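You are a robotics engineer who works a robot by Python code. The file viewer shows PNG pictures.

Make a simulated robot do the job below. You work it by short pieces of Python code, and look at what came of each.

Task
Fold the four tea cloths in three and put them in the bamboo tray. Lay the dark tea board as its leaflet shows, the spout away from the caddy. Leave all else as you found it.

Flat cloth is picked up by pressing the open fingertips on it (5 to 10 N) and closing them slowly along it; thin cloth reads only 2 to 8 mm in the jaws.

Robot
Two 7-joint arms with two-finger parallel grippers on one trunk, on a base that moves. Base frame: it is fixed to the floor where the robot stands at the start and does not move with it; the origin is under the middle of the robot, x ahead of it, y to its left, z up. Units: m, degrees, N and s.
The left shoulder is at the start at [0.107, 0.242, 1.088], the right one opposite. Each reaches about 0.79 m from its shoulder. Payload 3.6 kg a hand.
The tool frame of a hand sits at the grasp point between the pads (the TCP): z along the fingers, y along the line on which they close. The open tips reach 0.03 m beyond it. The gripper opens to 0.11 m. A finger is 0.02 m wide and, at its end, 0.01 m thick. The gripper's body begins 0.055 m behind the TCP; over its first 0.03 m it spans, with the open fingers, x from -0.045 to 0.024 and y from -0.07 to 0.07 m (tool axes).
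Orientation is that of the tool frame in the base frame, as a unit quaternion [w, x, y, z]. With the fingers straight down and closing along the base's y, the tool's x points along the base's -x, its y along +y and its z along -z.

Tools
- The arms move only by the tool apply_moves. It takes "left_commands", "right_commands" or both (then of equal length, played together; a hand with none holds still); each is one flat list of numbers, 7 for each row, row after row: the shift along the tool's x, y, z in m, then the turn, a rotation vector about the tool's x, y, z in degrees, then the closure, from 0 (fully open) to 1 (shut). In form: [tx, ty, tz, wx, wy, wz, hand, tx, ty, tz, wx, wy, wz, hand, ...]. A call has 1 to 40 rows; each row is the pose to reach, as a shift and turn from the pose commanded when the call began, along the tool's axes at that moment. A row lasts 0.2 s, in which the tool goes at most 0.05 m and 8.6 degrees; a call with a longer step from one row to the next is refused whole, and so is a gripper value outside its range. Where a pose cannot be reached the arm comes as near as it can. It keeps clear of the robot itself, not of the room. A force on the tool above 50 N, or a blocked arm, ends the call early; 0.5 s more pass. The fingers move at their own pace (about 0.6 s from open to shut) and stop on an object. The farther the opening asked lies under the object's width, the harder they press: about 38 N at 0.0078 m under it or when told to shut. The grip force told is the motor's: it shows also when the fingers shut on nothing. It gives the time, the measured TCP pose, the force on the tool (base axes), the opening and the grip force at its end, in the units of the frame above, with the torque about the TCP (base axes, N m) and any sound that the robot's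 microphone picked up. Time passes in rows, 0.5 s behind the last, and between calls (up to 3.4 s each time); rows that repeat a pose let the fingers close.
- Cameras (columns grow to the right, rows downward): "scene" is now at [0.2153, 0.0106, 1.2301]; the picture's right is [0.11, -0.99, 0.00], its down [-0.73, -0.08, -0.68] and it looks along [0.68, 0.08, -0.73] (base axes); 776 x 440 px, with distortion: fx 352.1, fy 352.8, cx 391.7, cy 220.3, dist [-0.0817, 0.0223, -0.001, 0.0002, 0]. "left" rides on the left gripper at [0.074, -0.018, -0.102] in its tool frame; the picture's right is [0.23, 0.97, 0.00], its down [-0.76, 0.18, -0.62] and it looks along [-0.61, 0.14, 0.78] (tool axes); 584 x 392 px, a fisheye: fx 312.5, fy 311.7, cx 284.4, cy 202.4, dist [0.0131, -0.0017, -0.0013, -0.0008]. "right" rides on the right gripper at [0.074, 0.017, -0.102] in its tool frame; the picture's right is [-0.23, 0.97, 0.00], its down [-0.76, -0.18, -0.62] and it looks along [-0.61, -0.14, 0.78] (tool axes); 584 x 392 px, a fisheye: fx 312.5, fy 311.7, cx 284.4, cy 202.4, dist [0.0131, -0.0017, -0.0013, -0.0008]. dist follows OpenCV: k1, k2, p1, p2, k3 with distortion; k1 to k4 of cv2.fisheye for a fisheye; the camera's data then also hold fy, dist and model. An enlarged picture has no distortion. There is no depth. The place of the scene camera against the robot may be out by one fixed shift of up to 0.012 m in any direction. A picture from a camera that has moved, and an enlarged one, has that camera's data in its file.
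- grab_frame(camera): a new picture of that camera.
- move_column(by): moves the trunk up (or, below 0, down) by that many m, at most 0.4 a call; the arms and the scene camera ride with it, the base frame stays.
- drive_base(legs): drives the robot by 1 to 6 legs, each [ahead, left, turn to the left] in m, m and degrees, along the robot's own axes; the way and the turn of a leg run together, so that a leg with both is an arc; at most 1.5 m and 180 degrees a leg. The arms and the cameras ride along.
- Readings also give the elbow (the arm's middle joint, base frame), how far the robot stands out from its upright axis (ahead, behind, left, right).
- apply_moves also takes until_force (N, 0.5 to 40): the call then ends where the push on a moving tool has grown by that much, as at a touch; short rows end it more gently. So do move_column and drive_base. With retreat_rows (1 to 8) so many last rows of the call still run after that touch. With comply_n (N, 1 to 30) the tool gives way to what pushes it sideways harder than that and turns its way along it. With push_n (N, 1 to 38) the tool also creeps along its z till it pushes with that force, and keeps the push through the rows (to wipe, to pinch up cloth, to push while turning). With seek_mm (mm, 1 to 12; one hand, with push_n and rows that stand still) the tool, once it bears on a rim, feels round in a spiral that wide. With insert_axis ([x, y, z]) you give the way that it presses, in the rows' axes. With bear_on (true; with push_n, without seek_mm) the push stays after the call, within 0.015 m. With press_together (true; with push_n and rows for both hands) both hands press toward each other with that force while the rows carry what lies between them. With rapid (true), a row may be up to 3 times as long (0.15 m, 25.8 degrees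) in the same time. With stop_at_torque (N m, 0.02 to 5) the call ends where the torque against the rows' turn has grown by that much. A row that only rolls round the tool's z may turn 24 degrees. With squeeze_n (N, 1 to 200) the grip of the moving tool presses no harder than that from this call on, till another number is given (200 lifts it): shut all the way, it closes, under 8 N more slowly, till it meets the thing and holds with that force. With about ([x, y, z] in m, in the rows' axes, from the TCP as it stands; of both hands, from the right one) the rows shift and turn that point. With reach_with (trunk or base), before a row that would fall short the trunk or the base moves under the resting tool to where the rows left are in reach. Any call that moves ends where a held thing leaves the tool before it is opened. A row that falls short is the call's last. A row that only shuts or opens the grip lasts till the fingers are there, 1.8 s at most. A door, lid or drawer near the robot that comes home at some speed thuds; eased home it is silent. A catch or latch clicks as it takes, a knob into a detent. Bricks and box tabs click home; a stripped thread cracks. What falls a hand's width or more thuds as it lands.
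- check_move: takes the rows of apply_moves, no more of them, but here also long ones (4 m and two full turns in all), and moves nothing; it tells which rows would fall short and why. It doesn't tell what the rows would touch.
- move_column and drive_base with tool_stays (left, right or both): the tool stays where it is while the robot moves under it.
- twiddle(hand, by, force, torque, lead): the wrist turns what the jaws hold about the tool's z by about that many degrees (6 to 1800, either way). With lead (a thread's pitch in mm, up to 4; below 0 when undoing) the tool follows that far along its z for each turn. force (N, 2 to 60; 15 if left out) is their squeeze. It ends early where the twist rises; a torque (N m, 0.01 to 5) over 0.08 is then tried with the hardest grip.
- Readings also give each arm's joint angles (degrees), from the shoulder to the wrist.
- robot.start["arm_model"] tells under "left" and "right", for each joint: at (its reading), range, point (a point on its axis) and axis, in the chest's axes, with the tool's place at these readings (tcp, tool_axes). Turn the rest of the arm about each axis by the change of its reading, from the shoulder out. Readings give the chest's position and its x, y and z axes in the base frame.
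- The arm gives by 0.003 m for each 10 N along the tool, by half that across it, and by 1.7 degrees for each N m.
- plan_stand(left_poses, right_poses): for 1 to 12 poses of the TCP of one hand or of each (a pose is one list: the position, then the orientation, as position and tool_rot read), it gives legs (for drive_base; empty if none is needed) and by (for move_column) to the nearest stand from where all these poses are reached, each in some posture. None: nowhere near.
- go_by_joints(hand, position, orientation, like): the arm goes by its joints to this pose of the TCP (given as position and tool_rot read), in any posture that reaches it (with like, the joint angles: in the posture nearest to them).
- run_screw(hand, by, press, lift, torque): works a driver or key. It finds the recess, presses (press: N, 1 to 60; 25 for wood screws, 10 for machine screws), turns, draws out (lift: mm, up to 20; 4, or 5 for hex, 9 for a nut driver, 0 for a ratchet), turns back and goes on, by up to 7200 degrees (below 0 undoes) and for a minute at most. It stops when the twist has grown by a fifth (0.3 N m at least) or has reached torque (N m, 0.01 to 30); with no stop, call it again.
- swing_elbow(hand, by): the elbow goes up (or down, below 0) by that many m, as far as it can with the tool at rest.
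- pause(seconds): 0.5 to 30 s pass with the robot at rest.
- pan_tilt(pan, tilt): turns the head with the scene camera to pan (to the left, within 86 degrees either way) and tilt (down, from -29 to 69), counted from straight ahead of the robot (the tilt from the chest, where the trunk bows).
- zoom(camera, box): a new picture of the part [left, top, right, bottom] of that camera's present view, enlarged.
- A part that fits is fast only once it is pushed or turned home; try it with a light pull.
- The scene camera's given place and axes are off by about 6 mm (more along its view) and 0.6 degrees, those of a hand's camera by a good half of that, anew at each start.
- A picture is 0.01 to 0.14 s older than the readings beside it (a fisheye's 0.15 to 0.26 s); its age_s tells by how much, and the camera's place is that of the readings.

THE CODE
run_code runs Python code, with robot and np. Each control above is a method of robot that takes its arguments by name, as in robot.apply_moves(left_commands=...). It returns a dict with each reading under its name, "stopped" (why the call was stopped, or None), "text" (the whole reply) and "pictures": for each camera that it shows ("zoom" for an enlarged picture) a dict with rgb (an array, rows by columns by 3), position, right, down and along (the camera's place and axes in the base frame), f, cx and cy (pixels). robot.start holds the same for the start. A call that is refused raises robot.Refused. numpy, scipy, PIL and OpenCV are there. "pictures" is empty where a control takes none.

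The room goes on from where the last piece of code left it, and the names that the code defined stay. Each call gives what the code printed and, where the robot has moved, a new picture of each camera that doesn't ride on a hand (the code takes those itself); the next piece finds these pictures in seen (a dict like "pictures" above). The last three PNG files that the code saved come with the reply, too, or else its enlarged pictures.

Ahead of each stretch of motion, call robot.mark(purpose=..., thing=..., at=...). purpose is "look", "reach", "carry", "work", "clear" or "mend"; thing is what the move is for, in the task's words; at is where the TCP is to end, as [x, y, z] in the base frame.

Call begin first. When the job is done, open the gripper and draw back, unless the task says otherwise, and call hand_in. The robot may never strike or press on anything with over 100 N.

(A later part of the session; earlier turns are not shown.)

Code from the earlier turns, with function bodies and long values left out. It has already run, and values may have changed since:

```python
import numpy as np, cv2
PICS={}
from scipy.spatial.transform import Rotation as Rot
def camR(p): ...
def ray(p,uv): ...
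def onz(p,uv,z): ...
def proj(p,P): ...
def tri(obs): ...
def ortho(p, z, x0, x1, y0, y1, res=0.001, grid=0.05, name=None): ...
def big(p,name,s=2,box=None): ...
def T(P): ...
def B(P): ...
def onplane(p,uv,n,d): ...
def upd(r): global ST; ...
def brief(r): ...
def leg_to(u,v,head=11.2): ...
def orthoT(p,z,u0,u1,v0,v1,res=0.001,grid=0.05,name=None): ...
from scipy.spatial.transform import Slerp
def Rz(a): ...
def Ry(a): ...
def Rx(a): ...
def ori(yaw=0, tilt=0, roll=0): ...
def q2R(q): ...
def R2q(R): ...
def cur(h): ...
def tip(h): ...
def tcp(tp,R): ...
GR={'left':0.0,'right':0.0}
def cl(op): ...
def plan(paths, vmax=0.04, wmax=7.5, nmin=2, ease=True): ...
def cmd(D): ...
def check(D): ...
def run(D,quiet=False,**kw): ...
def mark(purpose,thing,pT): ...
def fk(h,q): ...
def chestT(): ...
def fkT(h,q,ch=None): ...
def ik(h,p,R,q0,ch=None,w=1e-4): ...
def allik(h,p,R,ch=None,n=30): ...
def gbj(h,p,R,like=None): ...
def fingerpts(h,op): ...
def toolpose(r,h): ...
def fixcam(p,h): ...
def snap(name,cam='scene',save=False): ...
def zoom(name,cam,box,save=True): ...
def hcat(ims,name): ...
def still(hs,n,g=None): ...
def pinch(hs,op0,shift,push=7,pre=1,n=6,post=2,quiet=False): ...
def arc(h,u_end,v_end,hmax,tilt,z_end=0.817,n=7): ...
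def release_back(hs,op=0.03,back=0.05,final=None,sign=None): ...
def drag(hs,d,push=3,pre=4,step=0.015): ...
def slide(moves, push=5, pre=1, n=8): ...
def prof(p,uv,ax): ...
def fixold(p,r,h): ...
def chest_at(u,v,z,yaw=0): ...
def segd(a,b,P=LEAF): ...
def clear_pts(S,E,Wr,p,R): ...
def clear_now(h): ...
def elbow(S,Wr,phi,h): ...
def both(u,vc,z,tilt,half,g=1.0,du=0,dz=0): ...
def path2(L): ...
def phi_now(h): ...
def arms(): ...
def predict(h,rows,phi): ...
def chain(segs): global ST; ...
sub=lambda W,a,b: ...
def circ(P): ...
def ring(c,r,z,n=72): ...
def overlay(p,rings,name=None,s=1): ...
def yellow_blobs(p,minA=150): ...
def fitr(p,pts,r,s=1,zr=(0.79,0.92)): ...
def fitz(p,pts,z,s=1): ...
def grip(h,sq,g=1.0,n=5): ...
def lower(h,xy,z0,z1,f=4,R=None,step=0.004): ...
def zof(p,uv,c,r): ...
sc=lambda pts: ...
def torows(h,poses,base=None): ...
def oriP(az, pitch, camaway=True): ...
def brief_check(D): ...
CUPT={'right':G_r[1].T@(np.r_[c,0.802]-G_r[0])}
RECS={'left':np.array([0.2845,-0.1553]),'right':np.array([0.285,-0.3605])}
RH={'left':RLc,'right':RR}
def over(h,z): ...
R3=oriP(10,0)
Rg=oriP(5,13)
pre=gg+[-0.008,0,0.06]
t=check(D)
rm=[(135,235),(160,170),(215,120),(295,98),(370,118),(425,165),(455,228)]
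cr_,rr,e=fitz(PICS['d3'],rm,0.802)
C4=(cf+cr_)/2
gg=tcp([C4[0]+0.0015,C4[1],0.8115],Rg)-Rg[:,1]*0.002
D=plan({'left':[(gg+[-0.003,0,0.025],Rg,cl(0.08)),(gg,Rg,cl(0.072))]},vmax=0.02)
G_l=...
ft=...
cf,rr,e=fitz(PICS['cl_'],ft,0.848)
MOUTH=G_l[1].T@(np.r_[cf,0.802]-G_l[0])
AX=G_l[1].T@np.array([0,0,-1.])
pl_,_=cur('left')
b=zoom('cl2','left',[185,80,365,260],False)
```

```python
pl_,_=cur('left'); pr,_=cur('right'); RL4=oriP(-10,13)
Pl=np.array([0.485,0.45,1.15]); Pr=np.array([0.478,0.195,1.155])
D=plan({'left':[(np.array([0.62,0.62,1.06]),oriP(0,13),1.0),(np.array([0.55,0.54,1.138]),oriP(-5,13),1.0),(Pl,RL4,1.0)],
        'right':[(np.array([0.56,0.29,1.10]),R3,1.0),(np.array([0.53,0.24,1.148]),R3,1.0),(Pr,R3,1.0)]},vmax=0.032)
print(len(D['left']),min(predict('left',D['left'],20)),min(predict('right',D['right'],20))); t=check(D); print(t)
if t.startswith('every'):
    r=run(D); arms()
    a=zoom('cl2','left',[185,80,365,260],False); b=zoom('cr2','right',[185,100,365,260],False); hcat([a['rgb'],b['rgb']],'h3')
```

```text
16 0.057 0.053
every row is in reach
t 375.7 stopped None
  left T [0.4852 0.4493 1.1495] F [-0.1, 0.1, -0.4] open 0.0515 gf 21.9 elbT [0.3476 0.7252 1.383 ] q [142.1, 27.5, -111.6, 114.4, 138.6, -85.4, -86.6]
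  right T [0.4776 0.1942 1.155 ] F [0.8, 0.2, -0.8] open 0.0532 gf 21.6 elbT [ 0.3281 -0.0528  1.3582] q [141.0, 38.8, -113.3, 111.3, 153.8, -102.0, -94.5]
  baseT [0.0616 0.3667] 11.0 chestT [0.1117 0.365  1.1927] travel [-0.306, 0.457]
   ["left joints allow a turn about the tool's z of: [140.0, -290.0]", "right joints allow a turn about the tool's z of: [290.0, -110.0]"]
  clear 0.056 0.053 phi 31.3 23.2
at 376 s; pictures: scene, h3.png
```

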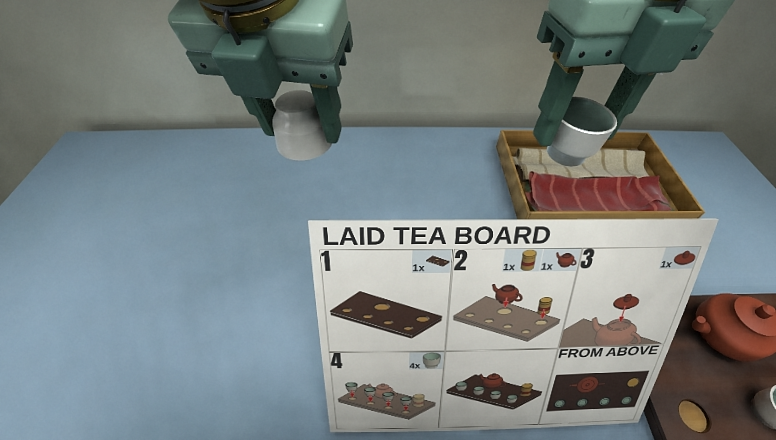

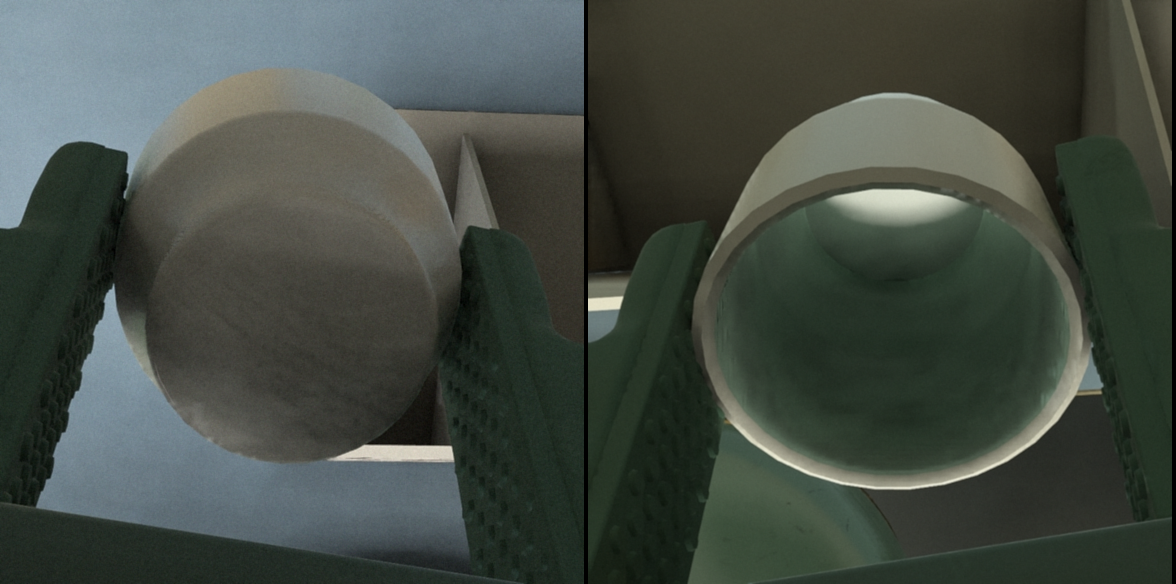

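```python
mark('carry','tea cups',[0.284,-0.252,1.155])
r=robot.drive_base(legs=[leg_to(-0.128,-0.09)]); brief(r); arms()
snap('l16','left'); snap('r16','right'); snap('s16'); hcat([PICS['l16']['rgb'],PICS['r16']['rgb']],'h2')
for h,n in (('right','r16'),('scene','s16')):
    print(h)
    for b in yellow_blobs(PICS[n],60): print('  ',len(b),fitz(PICS[n],b,0.8225))
```

```text
t 379.5 stopped None
  left T [ 0.2995 -0.0011  1.1497] F [0.1, -0.2, -0.6] open 0.0515 gf 21.8 elbT [0.1592 0.2735 1.383 ] q [142.2, 27.6, -111.6, 114.4, 138.7, -85.5, -86.7]
  right T [ 0.295  -0.2562  1.1549] F [0.5, -0.1, -0.7] open 0.0532 gf 21.2 elbT [ 0.1466 -0.5051  1.3578] q [141.0, 38.8, -113.3, 111.2, 153.8, -102.0, -94.5]
  baseT [-0.1275 -0.0888] 11.6 chestT [-0.0733 -0.0894  1.1928] travel [-0.306, 0.457]
  clear 0.131 0.288 phi 31.3 23.2
right
   58 (array([-1.9215,  2.0913]), np.float64(0.30163318444468834), 0.2898590464407164)
   65 (array([-0.1856,  0.0909]), np.float64(0.03189267944937607), 0.019832340801374776)
   75 (array([ 0.2804, -0.045 ]), np.float64(0.020512738490521532), 0.0024456645405481515)
   108 (array([ 0.2866, -0.2539]), np.float64(0.022191148416130475), 0.0063926347830180995)
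scene
   60 (array([ 0.286 , -0.2508]), np.float64(0.01733865776075821), 0.0012401797148600888)
   62 (array([ 0.2852, -0.0447]), np.float64(0.01790964547644839), 0.0012830153935232923)
   30 (array([0.6726, 0.4313]), np.float64(0.016519950660905874), 0.009639395254249127)
   377 (array([ 0.6862, -0.0936]), np.float64(0.11833344468623704), 0.07992487625659547)
   224 (array([ 0.8775, -0.0779]), np.float64(0.0877411487252418), 0.07163313359350772)
at 379 s; pictures: scene, h2.png
```

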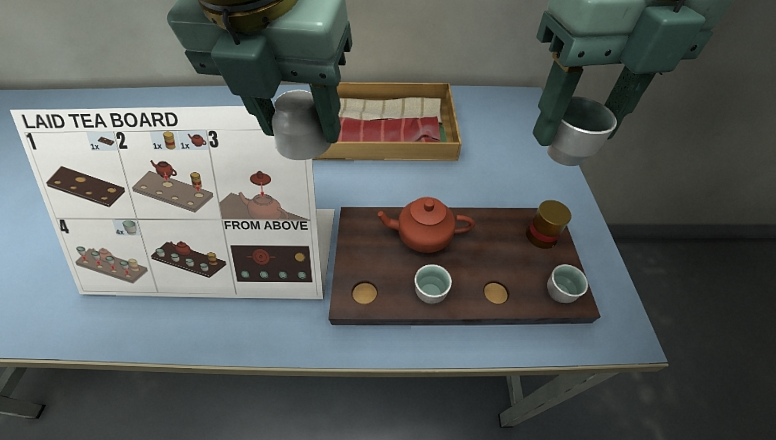

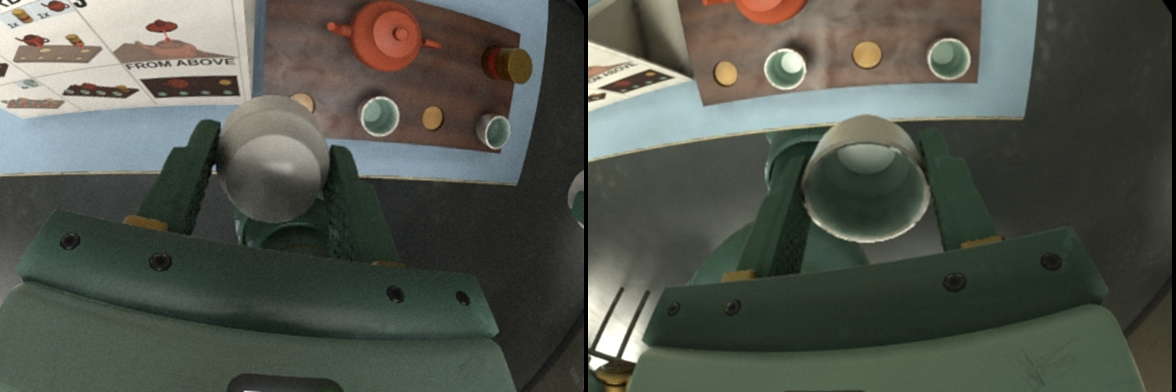

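```python
a=zoom('rr','right',[247,22,311,86],False); b=zoom('sa','scene',[456,268,536,318],False); hcat([a['rgb'],b['rgb']],'h2')
def align(a,b):
    v=np.cross(a,b); s=np.linalg.norm(v); return Rot.from_rotvec(v/s*np.arctan2(s,a@b)).as_matrix() if s>1e-9 else np.eye(3)
M=np.array([0.27,-0.085,1.06])
def seq(psi,yr):
    RLh=Rx(-90)@Rz(psi)@oriP(0,13); RLh=align(RLh@AX,np.array([0,-1.,0]))@RLh; PLh=M-RLh@MOUTH; RRh=ori(yr,0,90)
    R_end=ori(190 if yr<230 else yr,0,0)
    Rw=[(np.array([0.284,-0.255,0.868]),R3,1),(np.array([0.284,-0.255,0.93]),R3,1),(M+[0,-0.13,-0.04],ori((yr+190)/2,0,50),1),(M+[0,-0.07,0],RRh,1),(M,RRh,1),(M+[0,-0.05,0],RRh,1),(np.array([0.284,-0.08,0.97]),ori(200,0,20),1),(np.array([0.284,-0.047,0.868]),R_end,1)]
    Lw=[(PLh,RLh,1)]*5+[(PLh+[0,0.06,0],RLh,1),(PLh+[-0.03,0.25,0.05],RLh,1),(PLh+[-0.03,0.25,0.05],RLh,1)]
    return RLh,PLh,RRh,plan({'left':Lw,'right':Rw})
for psi,yr in ((90,180),(-45,225),(-60,210),(-75,195),(45,135)):
    RLh,PLh,RRh,D=seq(psi,yr); print(psi,yr,len(D['left']),check(D),min(predict('left',D['left'],25)),min(predict('right',D['right'],20)))
```

```text
90 180 49 left hand would fall short: row 35, 36, 37, 38, 39, 40 (row 35: joint 5 at its end (1 is at the shoulder); short by 0.006 m and 0.0 degrees; another posture of the arm reaches the last pose; with reach_with the robot looks for a place from which the rows are in reach) 0.071 0.025
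-45 225 52 every row is in reach 0.064 0.025
-60 210 49 every row is in reach 0.055 0.025
-75 195 47 every row is in reach 0.049 0.025
45 135 54 every row is in reach 0.069 0.025
at 379 s; pictures: scene, h2.png
```

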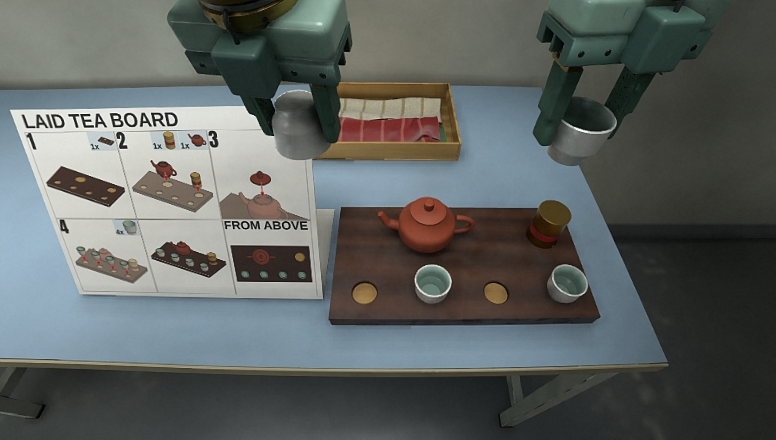

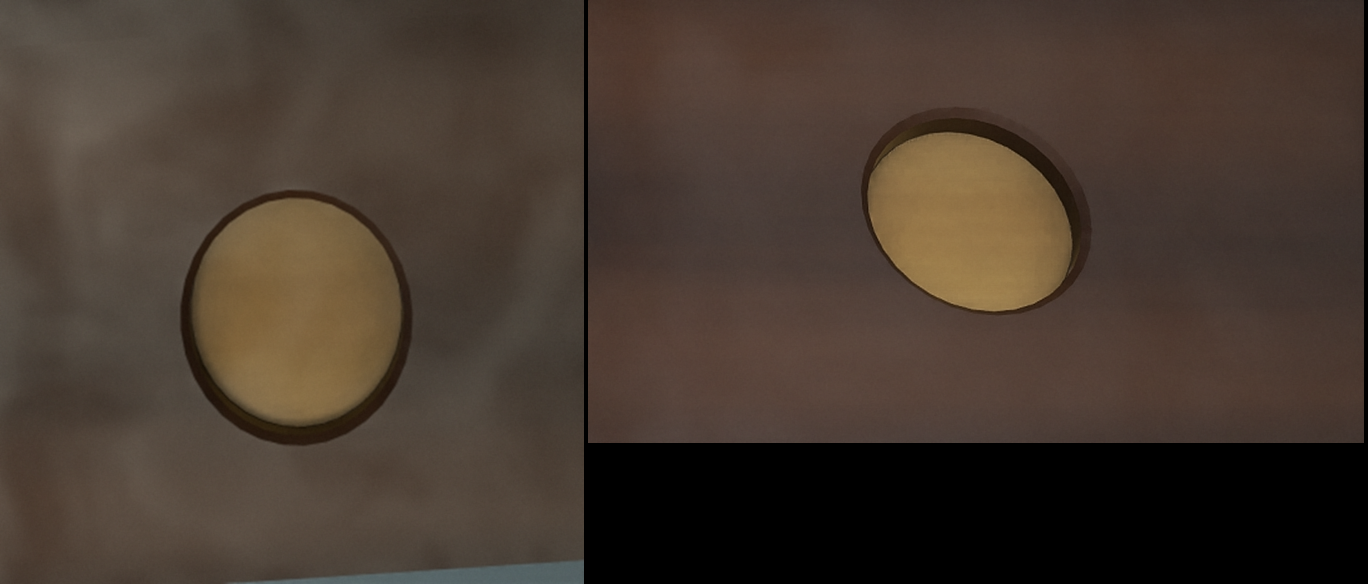

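```python
for psi,yr in ((-75,165),(-60,150),(-45,135),(45,225),(60,210),(75,195)):
    RLh,PLh,RRh,D=seq(psi,yr); print(psi,yr,'dot',round(float(RLh[:,1]@RRh[:,1]),3),len(D['left']),check(D),min(predict('left',D['left'],25)),min(predict('right',D['right'],20)))
orr=[(181,315),(194,255),(236,207),(296,190),(355,207),(398,255),(412,317),(398,380),(355,428),(296,445),(237,428),(195,378)]
for z in (0.829,0.835): print(fitz(PICS['rr'],orr,z))
sa=[(273,190),(285,145),(320,117),(370,107),(430,122),(480,165),(503,228),(490,280),(455,307),(405,315),(350,302),(298,260)]
print(fitz(PICS['sa'],sa,0.829))
```

```text
-75 165 dot 0.0 48 every row is in reach 0.049 0.025
-60 150 dot 0.0 52 every row is in reach 0.055 0.025
-45 135 dot 0.0 56 every row is in reach 0.064 0.025
45 225 dot -0.0 50 every row is in reach 0.069 0.025
60 210 dot -0.0 47 every row is in reach 0.072 0.025
75 195 dot -0.0 48 left hand would fall short: row 37, 38, 39, 40 (row 37: joint 5 at its end (1 is at the shoulder); short by 0.005 m and 0.0 degrees; another posture of the arm reaches the last pose; with reach_with the robot looks for a place from which the rows are in reach) 0.072 0.025
(array([ 0.2844, -0.254 ]), np.float64(0.02073880835859875), 0.00021749887230898546)
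(array([ 0.2857, -0.2541]), np.float64(0.02044768077397354), 0.00021444566306907248)
(array([ 0.2845, -0.2509]), np.float64(0.020539053009194376), 0.0002750207394564344)
at 379 s; pictures: scene
```

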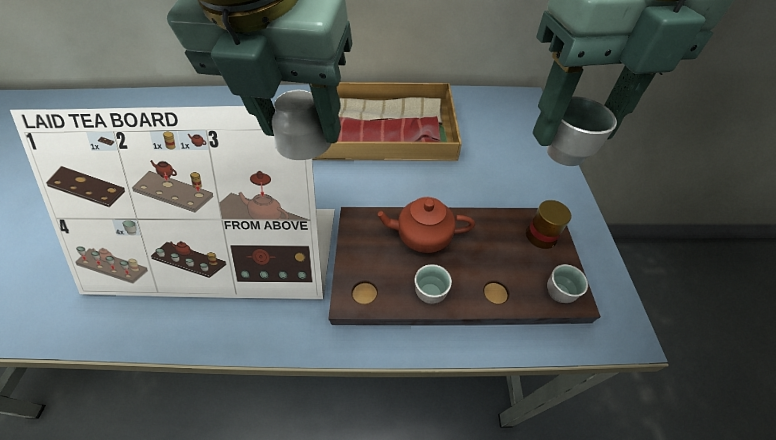

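```python
RLh,PLh,RRh,_=seq(-75,165)
RECS['right']=np.array([0.2848,-0.2548]); RH['right']=R3
pl_,Rl=cur('left')
D=plan({'left':[(PLh+[0.003,0.006,0.012],Slerp([0,1],Rot.from_matrix([Rl,RLh]))(0.86).as_matrix(),1.0),(PLh,RLh,1.0)],
        'right':[(over('right',0.885),R3,1.0),(over('right',0.845),R3,1.0)]},vmax=0.03,wmax=7)
print(len(D['left']),min(predict('left',D['left'],20))); t=check(D); print(t)
if t.startswith('every'):
    mark('carry','tea cup',over('right',0.823))
    r=run(D); arms()
    p=snap('s17'); x=proj(p,B(np.array([[0.284,-0.25,0.845]])))[0]
    a=zoom('sright','scene',[x[0]-45,x[1]-30,x[0]+45,x[1]+30],False); b=zoom('cl2','left',[185,80,365,260],False); hcat([a['rgb'],b['rgb']],'h2')
```

```text
17 0.049
every row is in reach
t 383.2 stopped None
  left T [ 0.2701 -0.0461  1.0547] F [0.0, -0.5, -1.1] open 0.0515 gf 21.5 elbT [0.1335 0.3853 1.1009] q [73.8, 53.2, -96.0, 117.8, 20.8, 38.1, -141.0]
  right T [ 0.2835 -0.2546  0.8896] F [0.6, -0.3, -0.4] open 0.0532 gf 22.1 elbT [ 0.2096 -0.5021  1.212 ] q [106.1, 37.9, -121.5, 117.6, 103.7, -74.9, -88.9]
  baseT [-0.1275 -0.0888] 11.6 chestT [-0.0736 -0.0897  1.193 ] travel [-0.306, 0.457]
   ["left joints allow a turn about the tool's z of: [100.0, -350.0]", "right joints allow a turn about the tool's z of: [270.0, -80.0]"]
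  clear 0.05 0.208 phi 2.3 21.0
at 383 s; pictures: scene, h2.png
```

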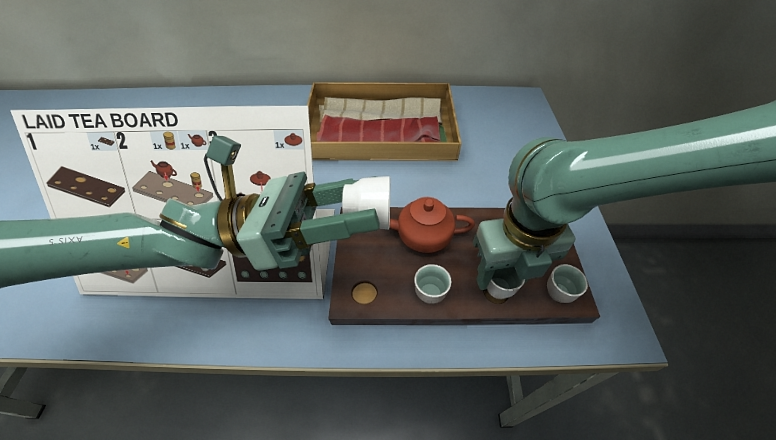

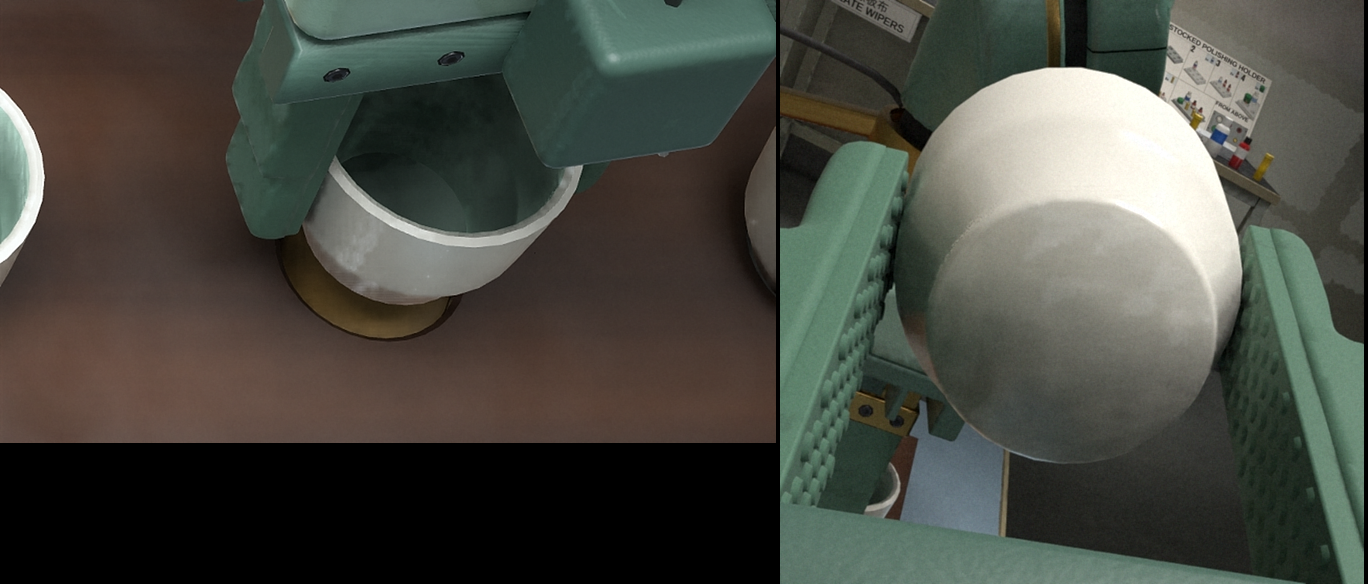

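```python
sr=PICS['sright']
rec=[(277,243),(286,280),(315,315),(350,334),(390,341),(430,333),(455,312),(462,297)]
print('rec',fitz(sr,rec,0.829))
rm=[(329,168),(355,202),(395,229),(440,244),(480,247),(520,240),(555,218),(575,190),(581,168)]
for z in (0.884,0.887,0.891): print('rim',z,fitz(sr,rm,z))
ft=[(345,284),(375,299),(405,305),(430,302)]
for z in (0.838,0.841,0.845): print('foot',z,fitz(sr,ft,z))
p,R=cur('right'); print(p+R@CUPT['right'])
```

```text
rec (array([ 0.2843, -0.2511]), np.float64(0.020237794604314456), 0.00017126524521204195)
rim 0.884 (array([ 0.2849, -0.2528]), np.float64(0.026563136540116623), 0.00023244017865359928)
rim 0.887 (array([ 0.2832, -0.2517]), np.float64(0.02638276214079839), 0.00023086181618869536)
rim 0.891 (array([ 0.281 , -0.2502]), np.float64(0.026142262941700935), 0.00022875733290677117)
foot 0.838 (array([ 0.2867, -0.2537]), np.float64(0.018460426782477793), 5.744596594686388e-05)
foot 0.841 (array([ 0.2851, -0.2527]), np.float64(0.01834689402245371), 5.70926697232646e-05)
foot 0.845 (array([ 0.2831, -0.2513]), np.float64(0.01819551700905889), 5.6621608093356673e-05)
[ 0.2844 -0.2555  0.8451]
at 383 s; pictures: none, as the robot has not moved
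```

```python
RECS['right']=np.array([0.2849,-0.2546])
r=run({'right':[(over('right',z),R3,1.0) for z in np.arange(0.841,0.812,-0.004)]},until_force=3)
p,R=cur('right'); print('cup bottom',p+R@CUPT['right'],T(np.array(r['right_wrist_force'])),T(np.array(r['right_ft_torque'])))
p=snap('s18'); x=proj(p,B(np.array([[0.284,-0.25,0.845]])))[0]
zoom('sright','scene',[x[0]-45,x[1]-30,x[0]+45,x[1]+30])
```

```text
t 385.2 stopped stopped in row 7 (right hand): the force on the tool changed by as much as was asked; the commanded pose now lies on the row's line, as far along as the tool got
  left T [ 0.2701 -0.0464  1.0549] F [-0.4, -0.5, -1.1] open 0.0515 gf 22.2 elbT [0.1335 0.3853 1.1009] q [73.8, 53.2, -96.0, 117.9, 20.9, 37.9, -140.9]
  right T [ 0.2845 -0.2544  0.8676] F [1.3, -0.2, -0.1] open 0.0532 gf 22.1 elbT [ 0.2122 -0.4987  1.196 ] q [102.8, 37.1, -121.9, 115.7, 100.3, -73.4, -89.1]
  baseT [-0.1275 -0.0888] 11.6 chestT [-0.0735 -0.0898  1.193 ] travel [-0.306, 0.457]
   ["right joints allow a turn about the tool's z of: [270.0, -80.0]", "stopped in row 7 (right hand): the force on the tool changed by as much as was asked; the commanded pose now lies on the row's line, as far along as the tool got"]
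cup bottom [ 0.2854 -0.2553  0.8231] [ 1.2364 -0.4487 -0.1   ] [-0.0041  0.0824 -0.01  ]
at 385 s; pictures: scene, sright.png
```

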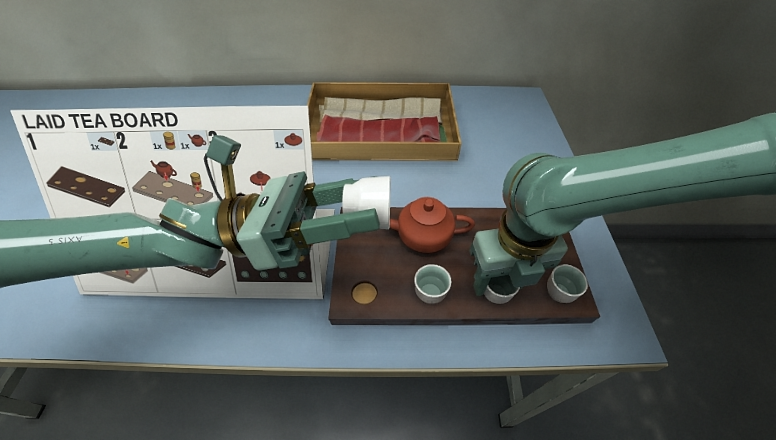

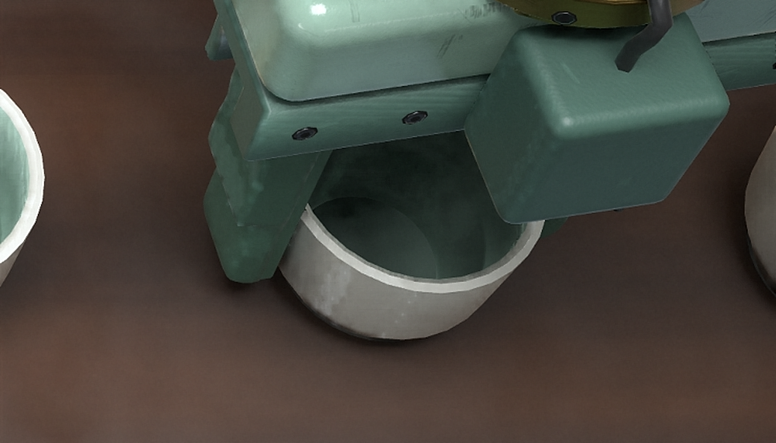

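```python
pr,Rr=cur('right'); go=cl(0.074); keep=dict(GR); GR['right']=go
D=plan({'right':[(pr+[0,0,0.055],R3,go),(np.array([0.276,-0.215,1.01]),ori(178,0,42),cl(0.082)),(M+[0,-0.068,0],RRh,cl(0.088))]},vmax=0.035,wmax=7.5)
GR.update(keep); D={'right':[(pr,R3,go)]*2+D['right']}
t=check(D); print(len(D['right']),t)
if t.startswith('every'):
    mark('mend','tea cup',M)
    r=run(D); arms()
    p=snap('r19','right'); pl_,Rl=cur('left'); Mn=pl_+Rl@MOUTH; x=proj(p,B(np.array([Mn])))[0]
    a=zoom('hm','right',[x[0]-75,x[1]-75,x[0]+75,x[1]+75],False); b=zoom('hs','scene',[300,145,480,265],False); hcat([a['rgb'],b['rgb']],'h2'); print(Mn,Rl@AX)
```

```text
18 every row is in reach
t 389.3 stopped None
  left T [ 0.2701 -0.0462  1.055 ] F [-0.4, -0.9, -1.6] open 0.0515 gf 21.9 elbT [0.1335 0.3853 1.1009] q [73.8, 53.2, -96.0, 117.9, 20.9, 37.9, -140.9]
  right T [ 0.2711 -0.1531  1.0613] F [0.9, 0.1, -0.3] open 0.086 gf 0.1 elbT [ 0.0991 -0.5762  1.066 ] q [54.7, 56.4, -63.9, 120.6, 161.8, -36.3, -152.5]
  baseT [-0.1275 -0.0888] 11.6 chestT [-0.0737 -0.0898  1.1931] travel [-0.306, 0.457]
   ["right joints allow a turn about the tool's z of: [320.0, -90.0]"]
  clear 0.05 0.186 phi 2.3 -13.2
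[ 0.2695 -0.0853  1.0602] [ 0.0027 -1.     -0.0043]
at 389 s; pictures: scene, h2.png
```

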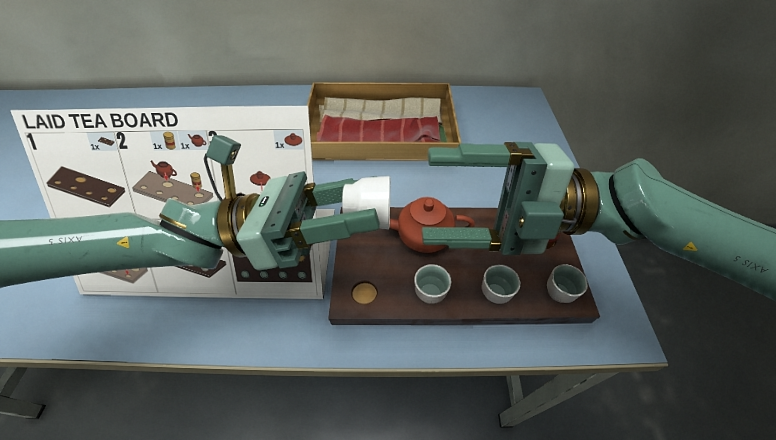

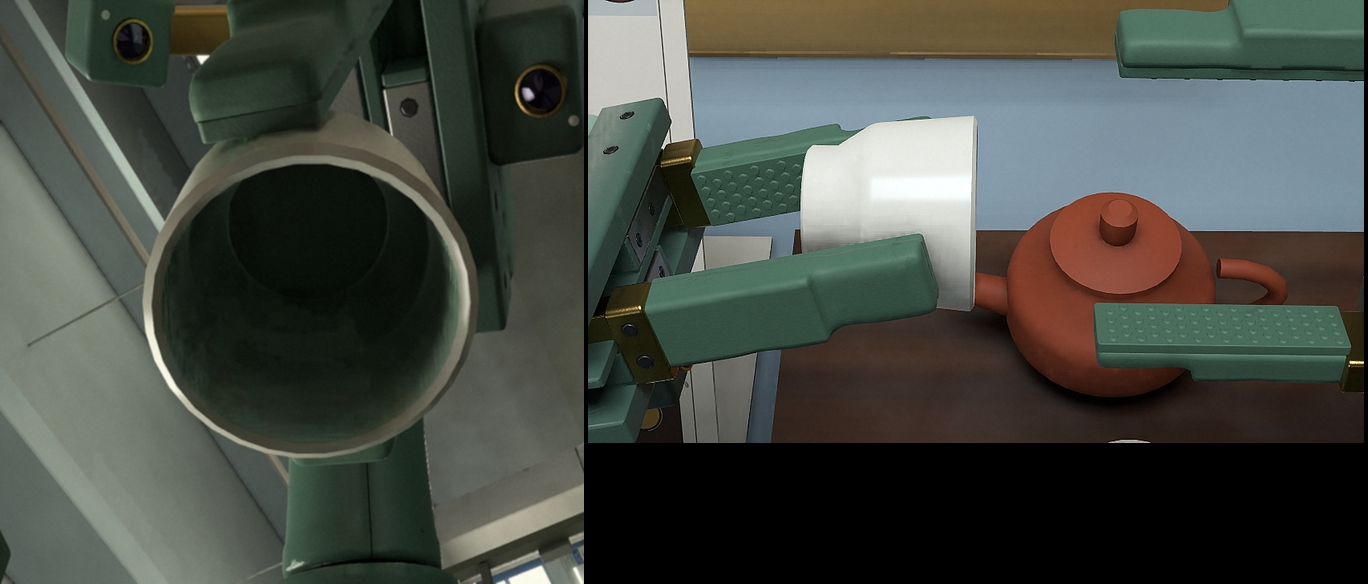

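```python
from scipy.optimize import least_squares
def fit3(p,pts,c0,n0,r=0.0269,freen=False):
    d=T(ray(p,np.array(pts,float))); o=T(np.array(p['position'],float)); n0=np.array(n0,float)
    e1=np.cross(n0,[0.3,0.5,0.8]); e1/=np.linalg.norm(e1); e2=np.cross(n0,e1)
    def nn(x):
        n=n0+(x[3]*e1+x[4]*e2 if freen else 0); return n/np.linalg.norm(n)
    def res(x):
        c=x[:3]; n=nn(x); t=((c-o)@n)/(d@n); return (np.linalg.norm(o+d*t[:,None]-c,axis=1)-r)*1000
    s=least_squares(res,np.r_[c0,0,0] if freen else np.array(c0,float),x_scale=0.001); return s.x[:3],nn(s.x),np.abs(s.fun).max()
rm=[(143,298),(157,232),(195,178),(250,147),(310,137),(375,152),(430,190),(468,245),(478,305),(462,365),(422,417),(370,448),(315,458),(250,447),(195,410),(157,360)]
print(fit3(PICS['hm'],rm,Mn,[0,-1,0])); print(fit3(PICS['hm'],rm,Mn,[0,-1,0],freen=True))
print(fit3(PICS['hm'],rm,Mn,[0,-1,0],r=0.0266))
bt=[(229,215),(245,265),(280,288),(315,293),(355,280),(382,245),(388,210)]
print(fit3(PICS['hm'],bt,Mn+[0,0.04,0],[0,-1,0],r=0.0155))
print(cur('right'))
```

```text
(array([ 0.2712, -0.0898,  1.0568]), array([ 0., -1.,  0.]), np.float64(0.5392505649949308))
(array([ 0.2709, -0.0885,  1.0572]), array([ 0.0553, -0.9982,  0.025 ]), np.float64(0.23606662875116924))
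(array([ 0.2719, -0.0916,  1.0564]), array([ 0., -1.,  0.]), np.float64(0.5332366193979803))
(array([ 0.27  , -0.0435,  1.0578]), array([ 0., -1.,  0.]), np.float64(0.2586100968628886))
(array([ 0.2711, -0.1531,  1.0613]), array([[ 0.9636, -0.2673, -0.0013],
       [ 0.0023,  0.0034,  1.    ],
       [-0.2673, -0.9636,  0.0039]]))
at 389 s; pictures: none, as the robot has not moved
```

```python
PH=np.array([0.271,-0.088,1.058])
D=plan({'right':[(PH+[0,-0.035,0],RRh,cl(0.08)),(PH,RRh,cl(0.072))]},vmax=0.02)
t=check(D); print(t)
if t.startswith('every'):
    r=run(D,until_force=4)
    a=zoom('hm2','right',[185,100,365,260],False); b=zoom('hs2','scene',[300,145,480,265],False); hcat([a['rgb'],b['rgb']],'h2')
```

```text
every row is in reach
t 392.4 stopped None
  left T [ 0.27   -0.0463  1.0549] F [-0.4, -0.4, -1.5] open 0.0515 gf 21.9 elbT [0.1335 0.3853 1.1009] q [73.8, 53.2, -96.0, 117.8, 20.8, 38.0, -140.9]
  right T [ 0.2715 -0.088   1.0572] F [0.7, -0.3, -0.2] open 0.0731 gf 0.0 elbT [ 0.1297 -0.5293  1.0303] q [53.5, 44.1, -63.3, 119.1, 140.6, -29.7, -138.9]
  baseT [-0.1275 -0.0888] 11.6 chestT [-0.0735 -0.0898  1.1933] travel [-0.306, 0.457]
   ["right joints allow a turn about the tool's z of: [330.0, -70.0]"]
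at 392 s; pictures: scene, h2.png
```

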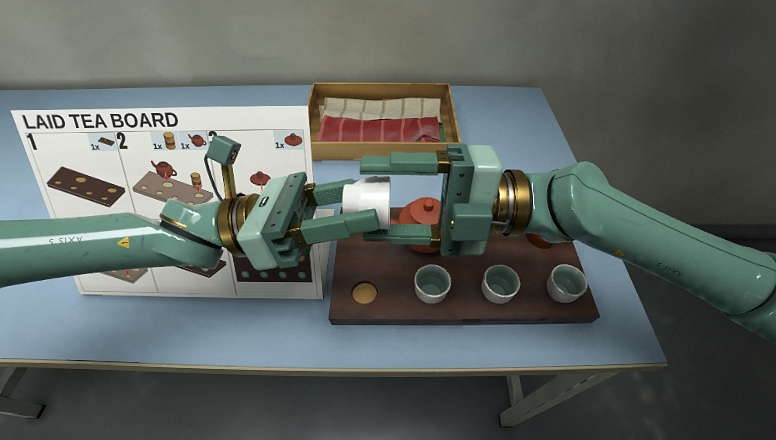

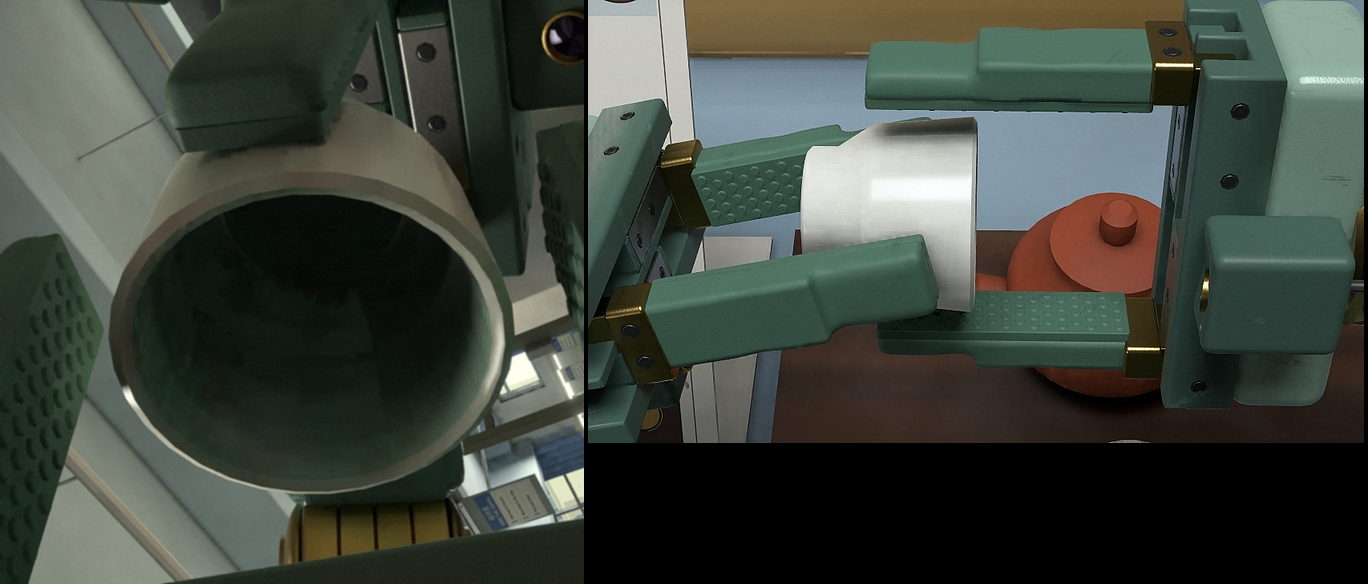

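```python
r=run(still(['right'],5,g=1.0),squeeze_n=22)
print(T(np.array(r['left_wrist_force'])),T(np.array(r['right_wrist_force'])))
a=zoom('hm3','right',[185,100,365,260],False); b=zoom('hs3','scene',[300,145,480,265],False); hcat([a['rgb'],b['rgb']],'h2')
```

```text
t 394.4 stopped None
  left T [ 0.2703 -0.0461  1.0554] F [0.6, -0.3, 1.3] open 0.0515 gf 22.3 elbT [0.1335 0.3853 1.1009] q [73.7, 53.1, -95.9, 117.8, 20.8, 38.1, -141.0]
  right T [ 0.2711 -0.0881  1.0571] F [-0.2, -0.3, -0.2] open 0.0538 gf 22.1 elbT [ 0.1306 -0.5305  1.032 ] q [54.1, 44.4, -63.8, 119.3, 140.0, -29.5, -138.0]
  baseT [-0.1275 -0.0888] 11.6 chestT [-0.0735 -0.0897  1.1933] travel [-0.306, 0.457]
   ["right joints allow a turn about the tool's z of: [330.0, -70.0]"]
[ 0.5303 -0.4108  1.3   ] [-0.2545 -0.2554 -0.2   ]
at 394 s; pictures: scene, h2.png
```

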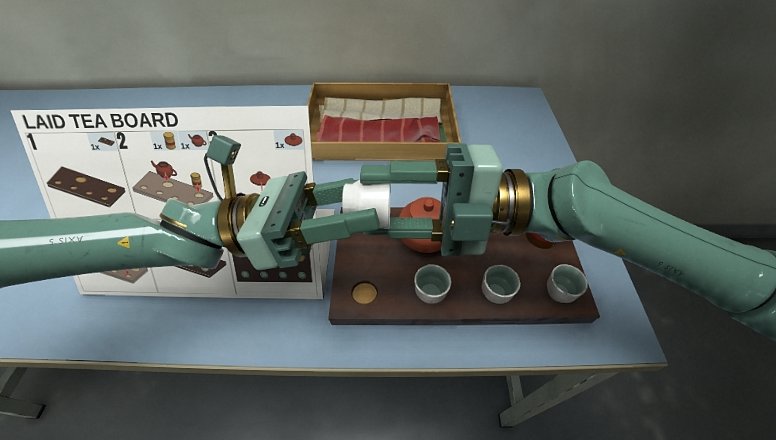

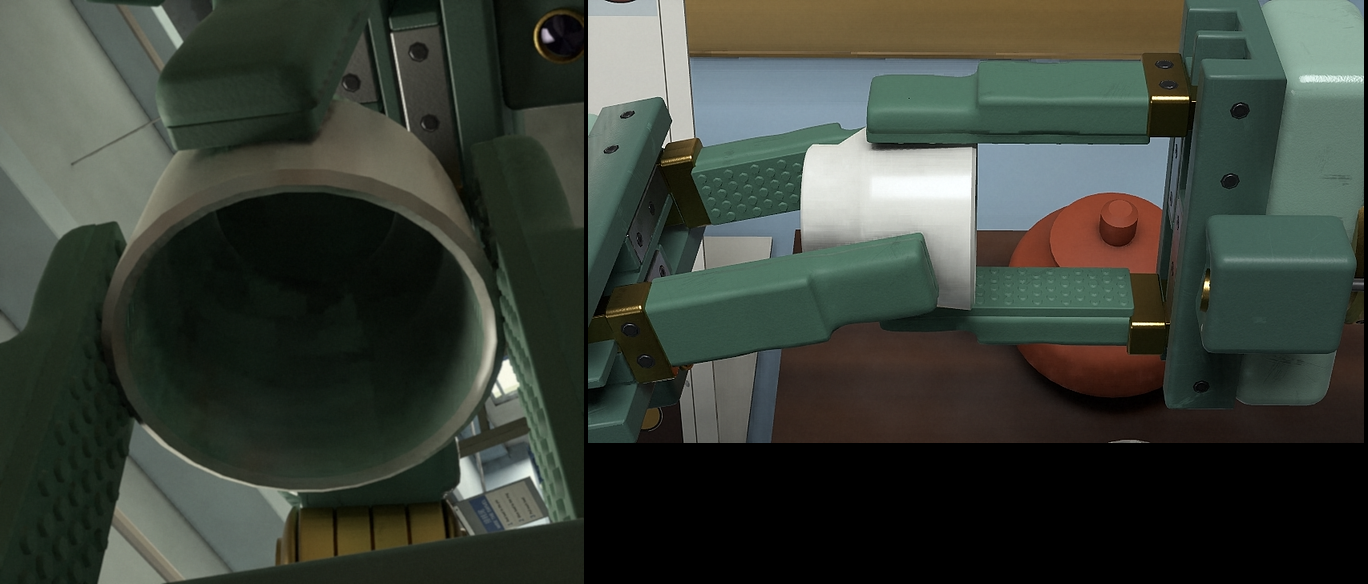

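```python
pl_,Rl=cur('left'); go=cl(0.082)
mark('clear','tea cup',pl_+[0,0.075,0])
D={'left':[(pl_,Rl,go)]*3+[(pl_+[0,dv,-0.1*dv],Rl,go) for dv in (0.008,0.025,0.05,0.075)]}
t=check(D); print(t)
if t.startswith('every'):
    r=run(D)
    a=zoom('hm4','right',[185,100,365,260],False); b=zoom('hs4','scene',[300,145,480,265],False); hcat([a['rgb'],b['rgb']],'h2')
print(T(onz(PICS['s16'],[(323,299)],0.803)),T(onz(PICS['s16'],[(310,106)],1.06)))
for az in (-15,-5,5,15,25,35): print(az,predict('right',[(np.array([0.284,-0.046,z]),oriP(az,0),0) for z in (0.96,0.92,0.868)],10))
```

```text
every row is in reach
t 396.5 stopped None
  left T [0.2696 0.0293 1.0478] F [0.2, -0.5, -1.0] open 0.0815 gf 0.1 elbT [0.0903 0.4205 1.122 ] q [74.6, 64.0, -98.3, 115.8, 9.2, 52.0, -137.1]
  right T [ 0.2712 -0.0882  1.0574] F [0.7, 0.0, -0.5] open 0.0538 gf 22.0 elbT [ 0.1306 -0.5305  1.032 ] q [54.1, 44.4, -63.8, 119.3, 139.9, -29.5, -138.1]
  baseT [-0.1274 -0.0888] 11.6 chestT [-0.0735 -0.0897  1.1933] travel [-0.306, 0.457]
   ["left joints allow a turn about the tool's z of: [90.0, -340.0]"]
[0.2839 0.023  0.803 ] [0.4321 0.0192 1.06  ]
-15 [0.074, 0.057, 0.03]
-5 [0.07, 0.056, 0.038]
5 [0.061, 0.045, 0.03]
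15 [0.055, 0.038, 0.019]
25 [0.053, 0.034, 0.011]
35 [0.055, 0.035, 0.009]
at 397 s; pictures: scene, h2.png
```

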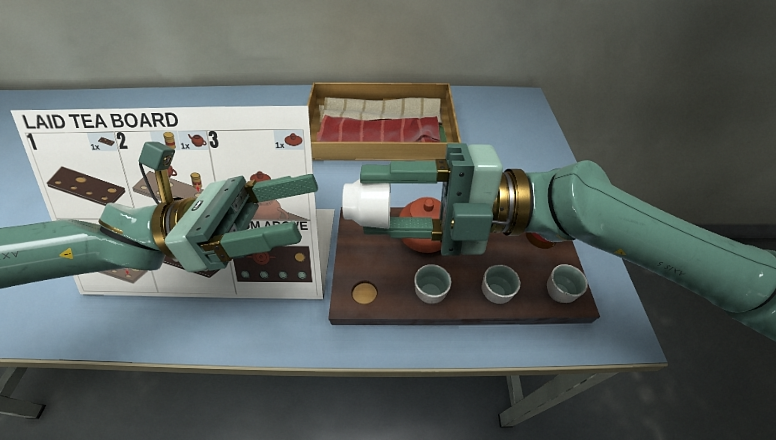

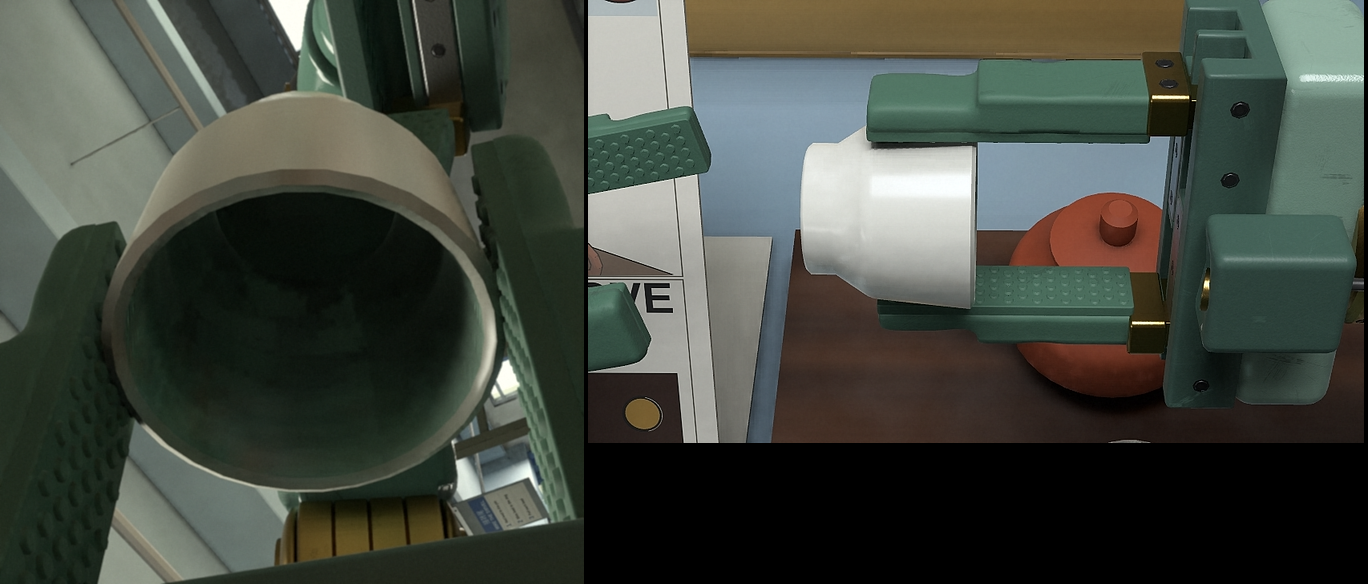

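```python
pl_,Rl=cur('left'); R5=oriP(-5,0)
Rl2=Rx(20)@Rl
D=plan({'left':[(np.array([0.235,0.12,1.085]),Rx(10)@Rl,cl(0.082)),(np.array([0.21,0.18,1.10]),Rl2,cl(0.082))],
        'right':[(np.array([0.275,-0.075,1.01]),ori(170,0,42),1.0),(np.array([0.28,-0.05,0.965]),R5,1.0)]},vmax=0.03,wmax=6.5)
D2={'left':D['left']+[D['left'][-1]],'right':D['right']+[(np.array([0.284,-0.046,0.866]),R5,1.0)]}
t=check(D2); print(len(D['left']),t,min(predict('left',D['left'],0)),min(predict('right',D['right'],-10)))
if t.startswith('every'):
    mark('carry','tea cup',[0.284,-0.046,0.868])
    r=run(D); arms()
    p=snap('r20','right'); x=proj(p,B(np.array([[0.283,-0.046,0.829]])))[0]
    a=zoom('rr','right',[x[0]-42,x[1]-42,x[0]+42,x[1]+42],False); b=zoom('cr_','right',[185,100,365,260],False); hcat([a['rgb'],b['rgb']],'h2')
    zoom('sa','scene',[310,215,430,320])
```

```text
16 every row is in reach 0.05 0.077
t 400.2 stopped None
  left T [0.2108 0.1801 1.1   ] F [0.1, -0.6, -0.5] open 0.0815 gf 0.0 elbT [-0.067   0.4648  1.1899] q [90.4, 96.8, -96.5, 122.5, -27.7, 69.9, -105.0]
  right T [ 0.2798 -0.0493  0.9647] F [0.9, -0.2, 0.0] open 0.0538 gf 22.4 elbT [ 0.2484 -0.3113  1.275 ] q [115.6, 1.5, -115.4, 98.1, 126.8, -75.2, -64.9]
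  baseT [-0.1275 -0.0888] 11.6 chestT [-0.0743 -0.0898  1.1951] travel [-0.306, 0.457]
   ["left joints allow a turn about the tool's z of: [70.0, -280.0]", "right joints allow a turn about the tool's z of: [270.0, -120.0]"]
  clear 0.138 0.077 phi 8.4 29.8
at 400 s; pictures: scene, h2.png, sa.png
```

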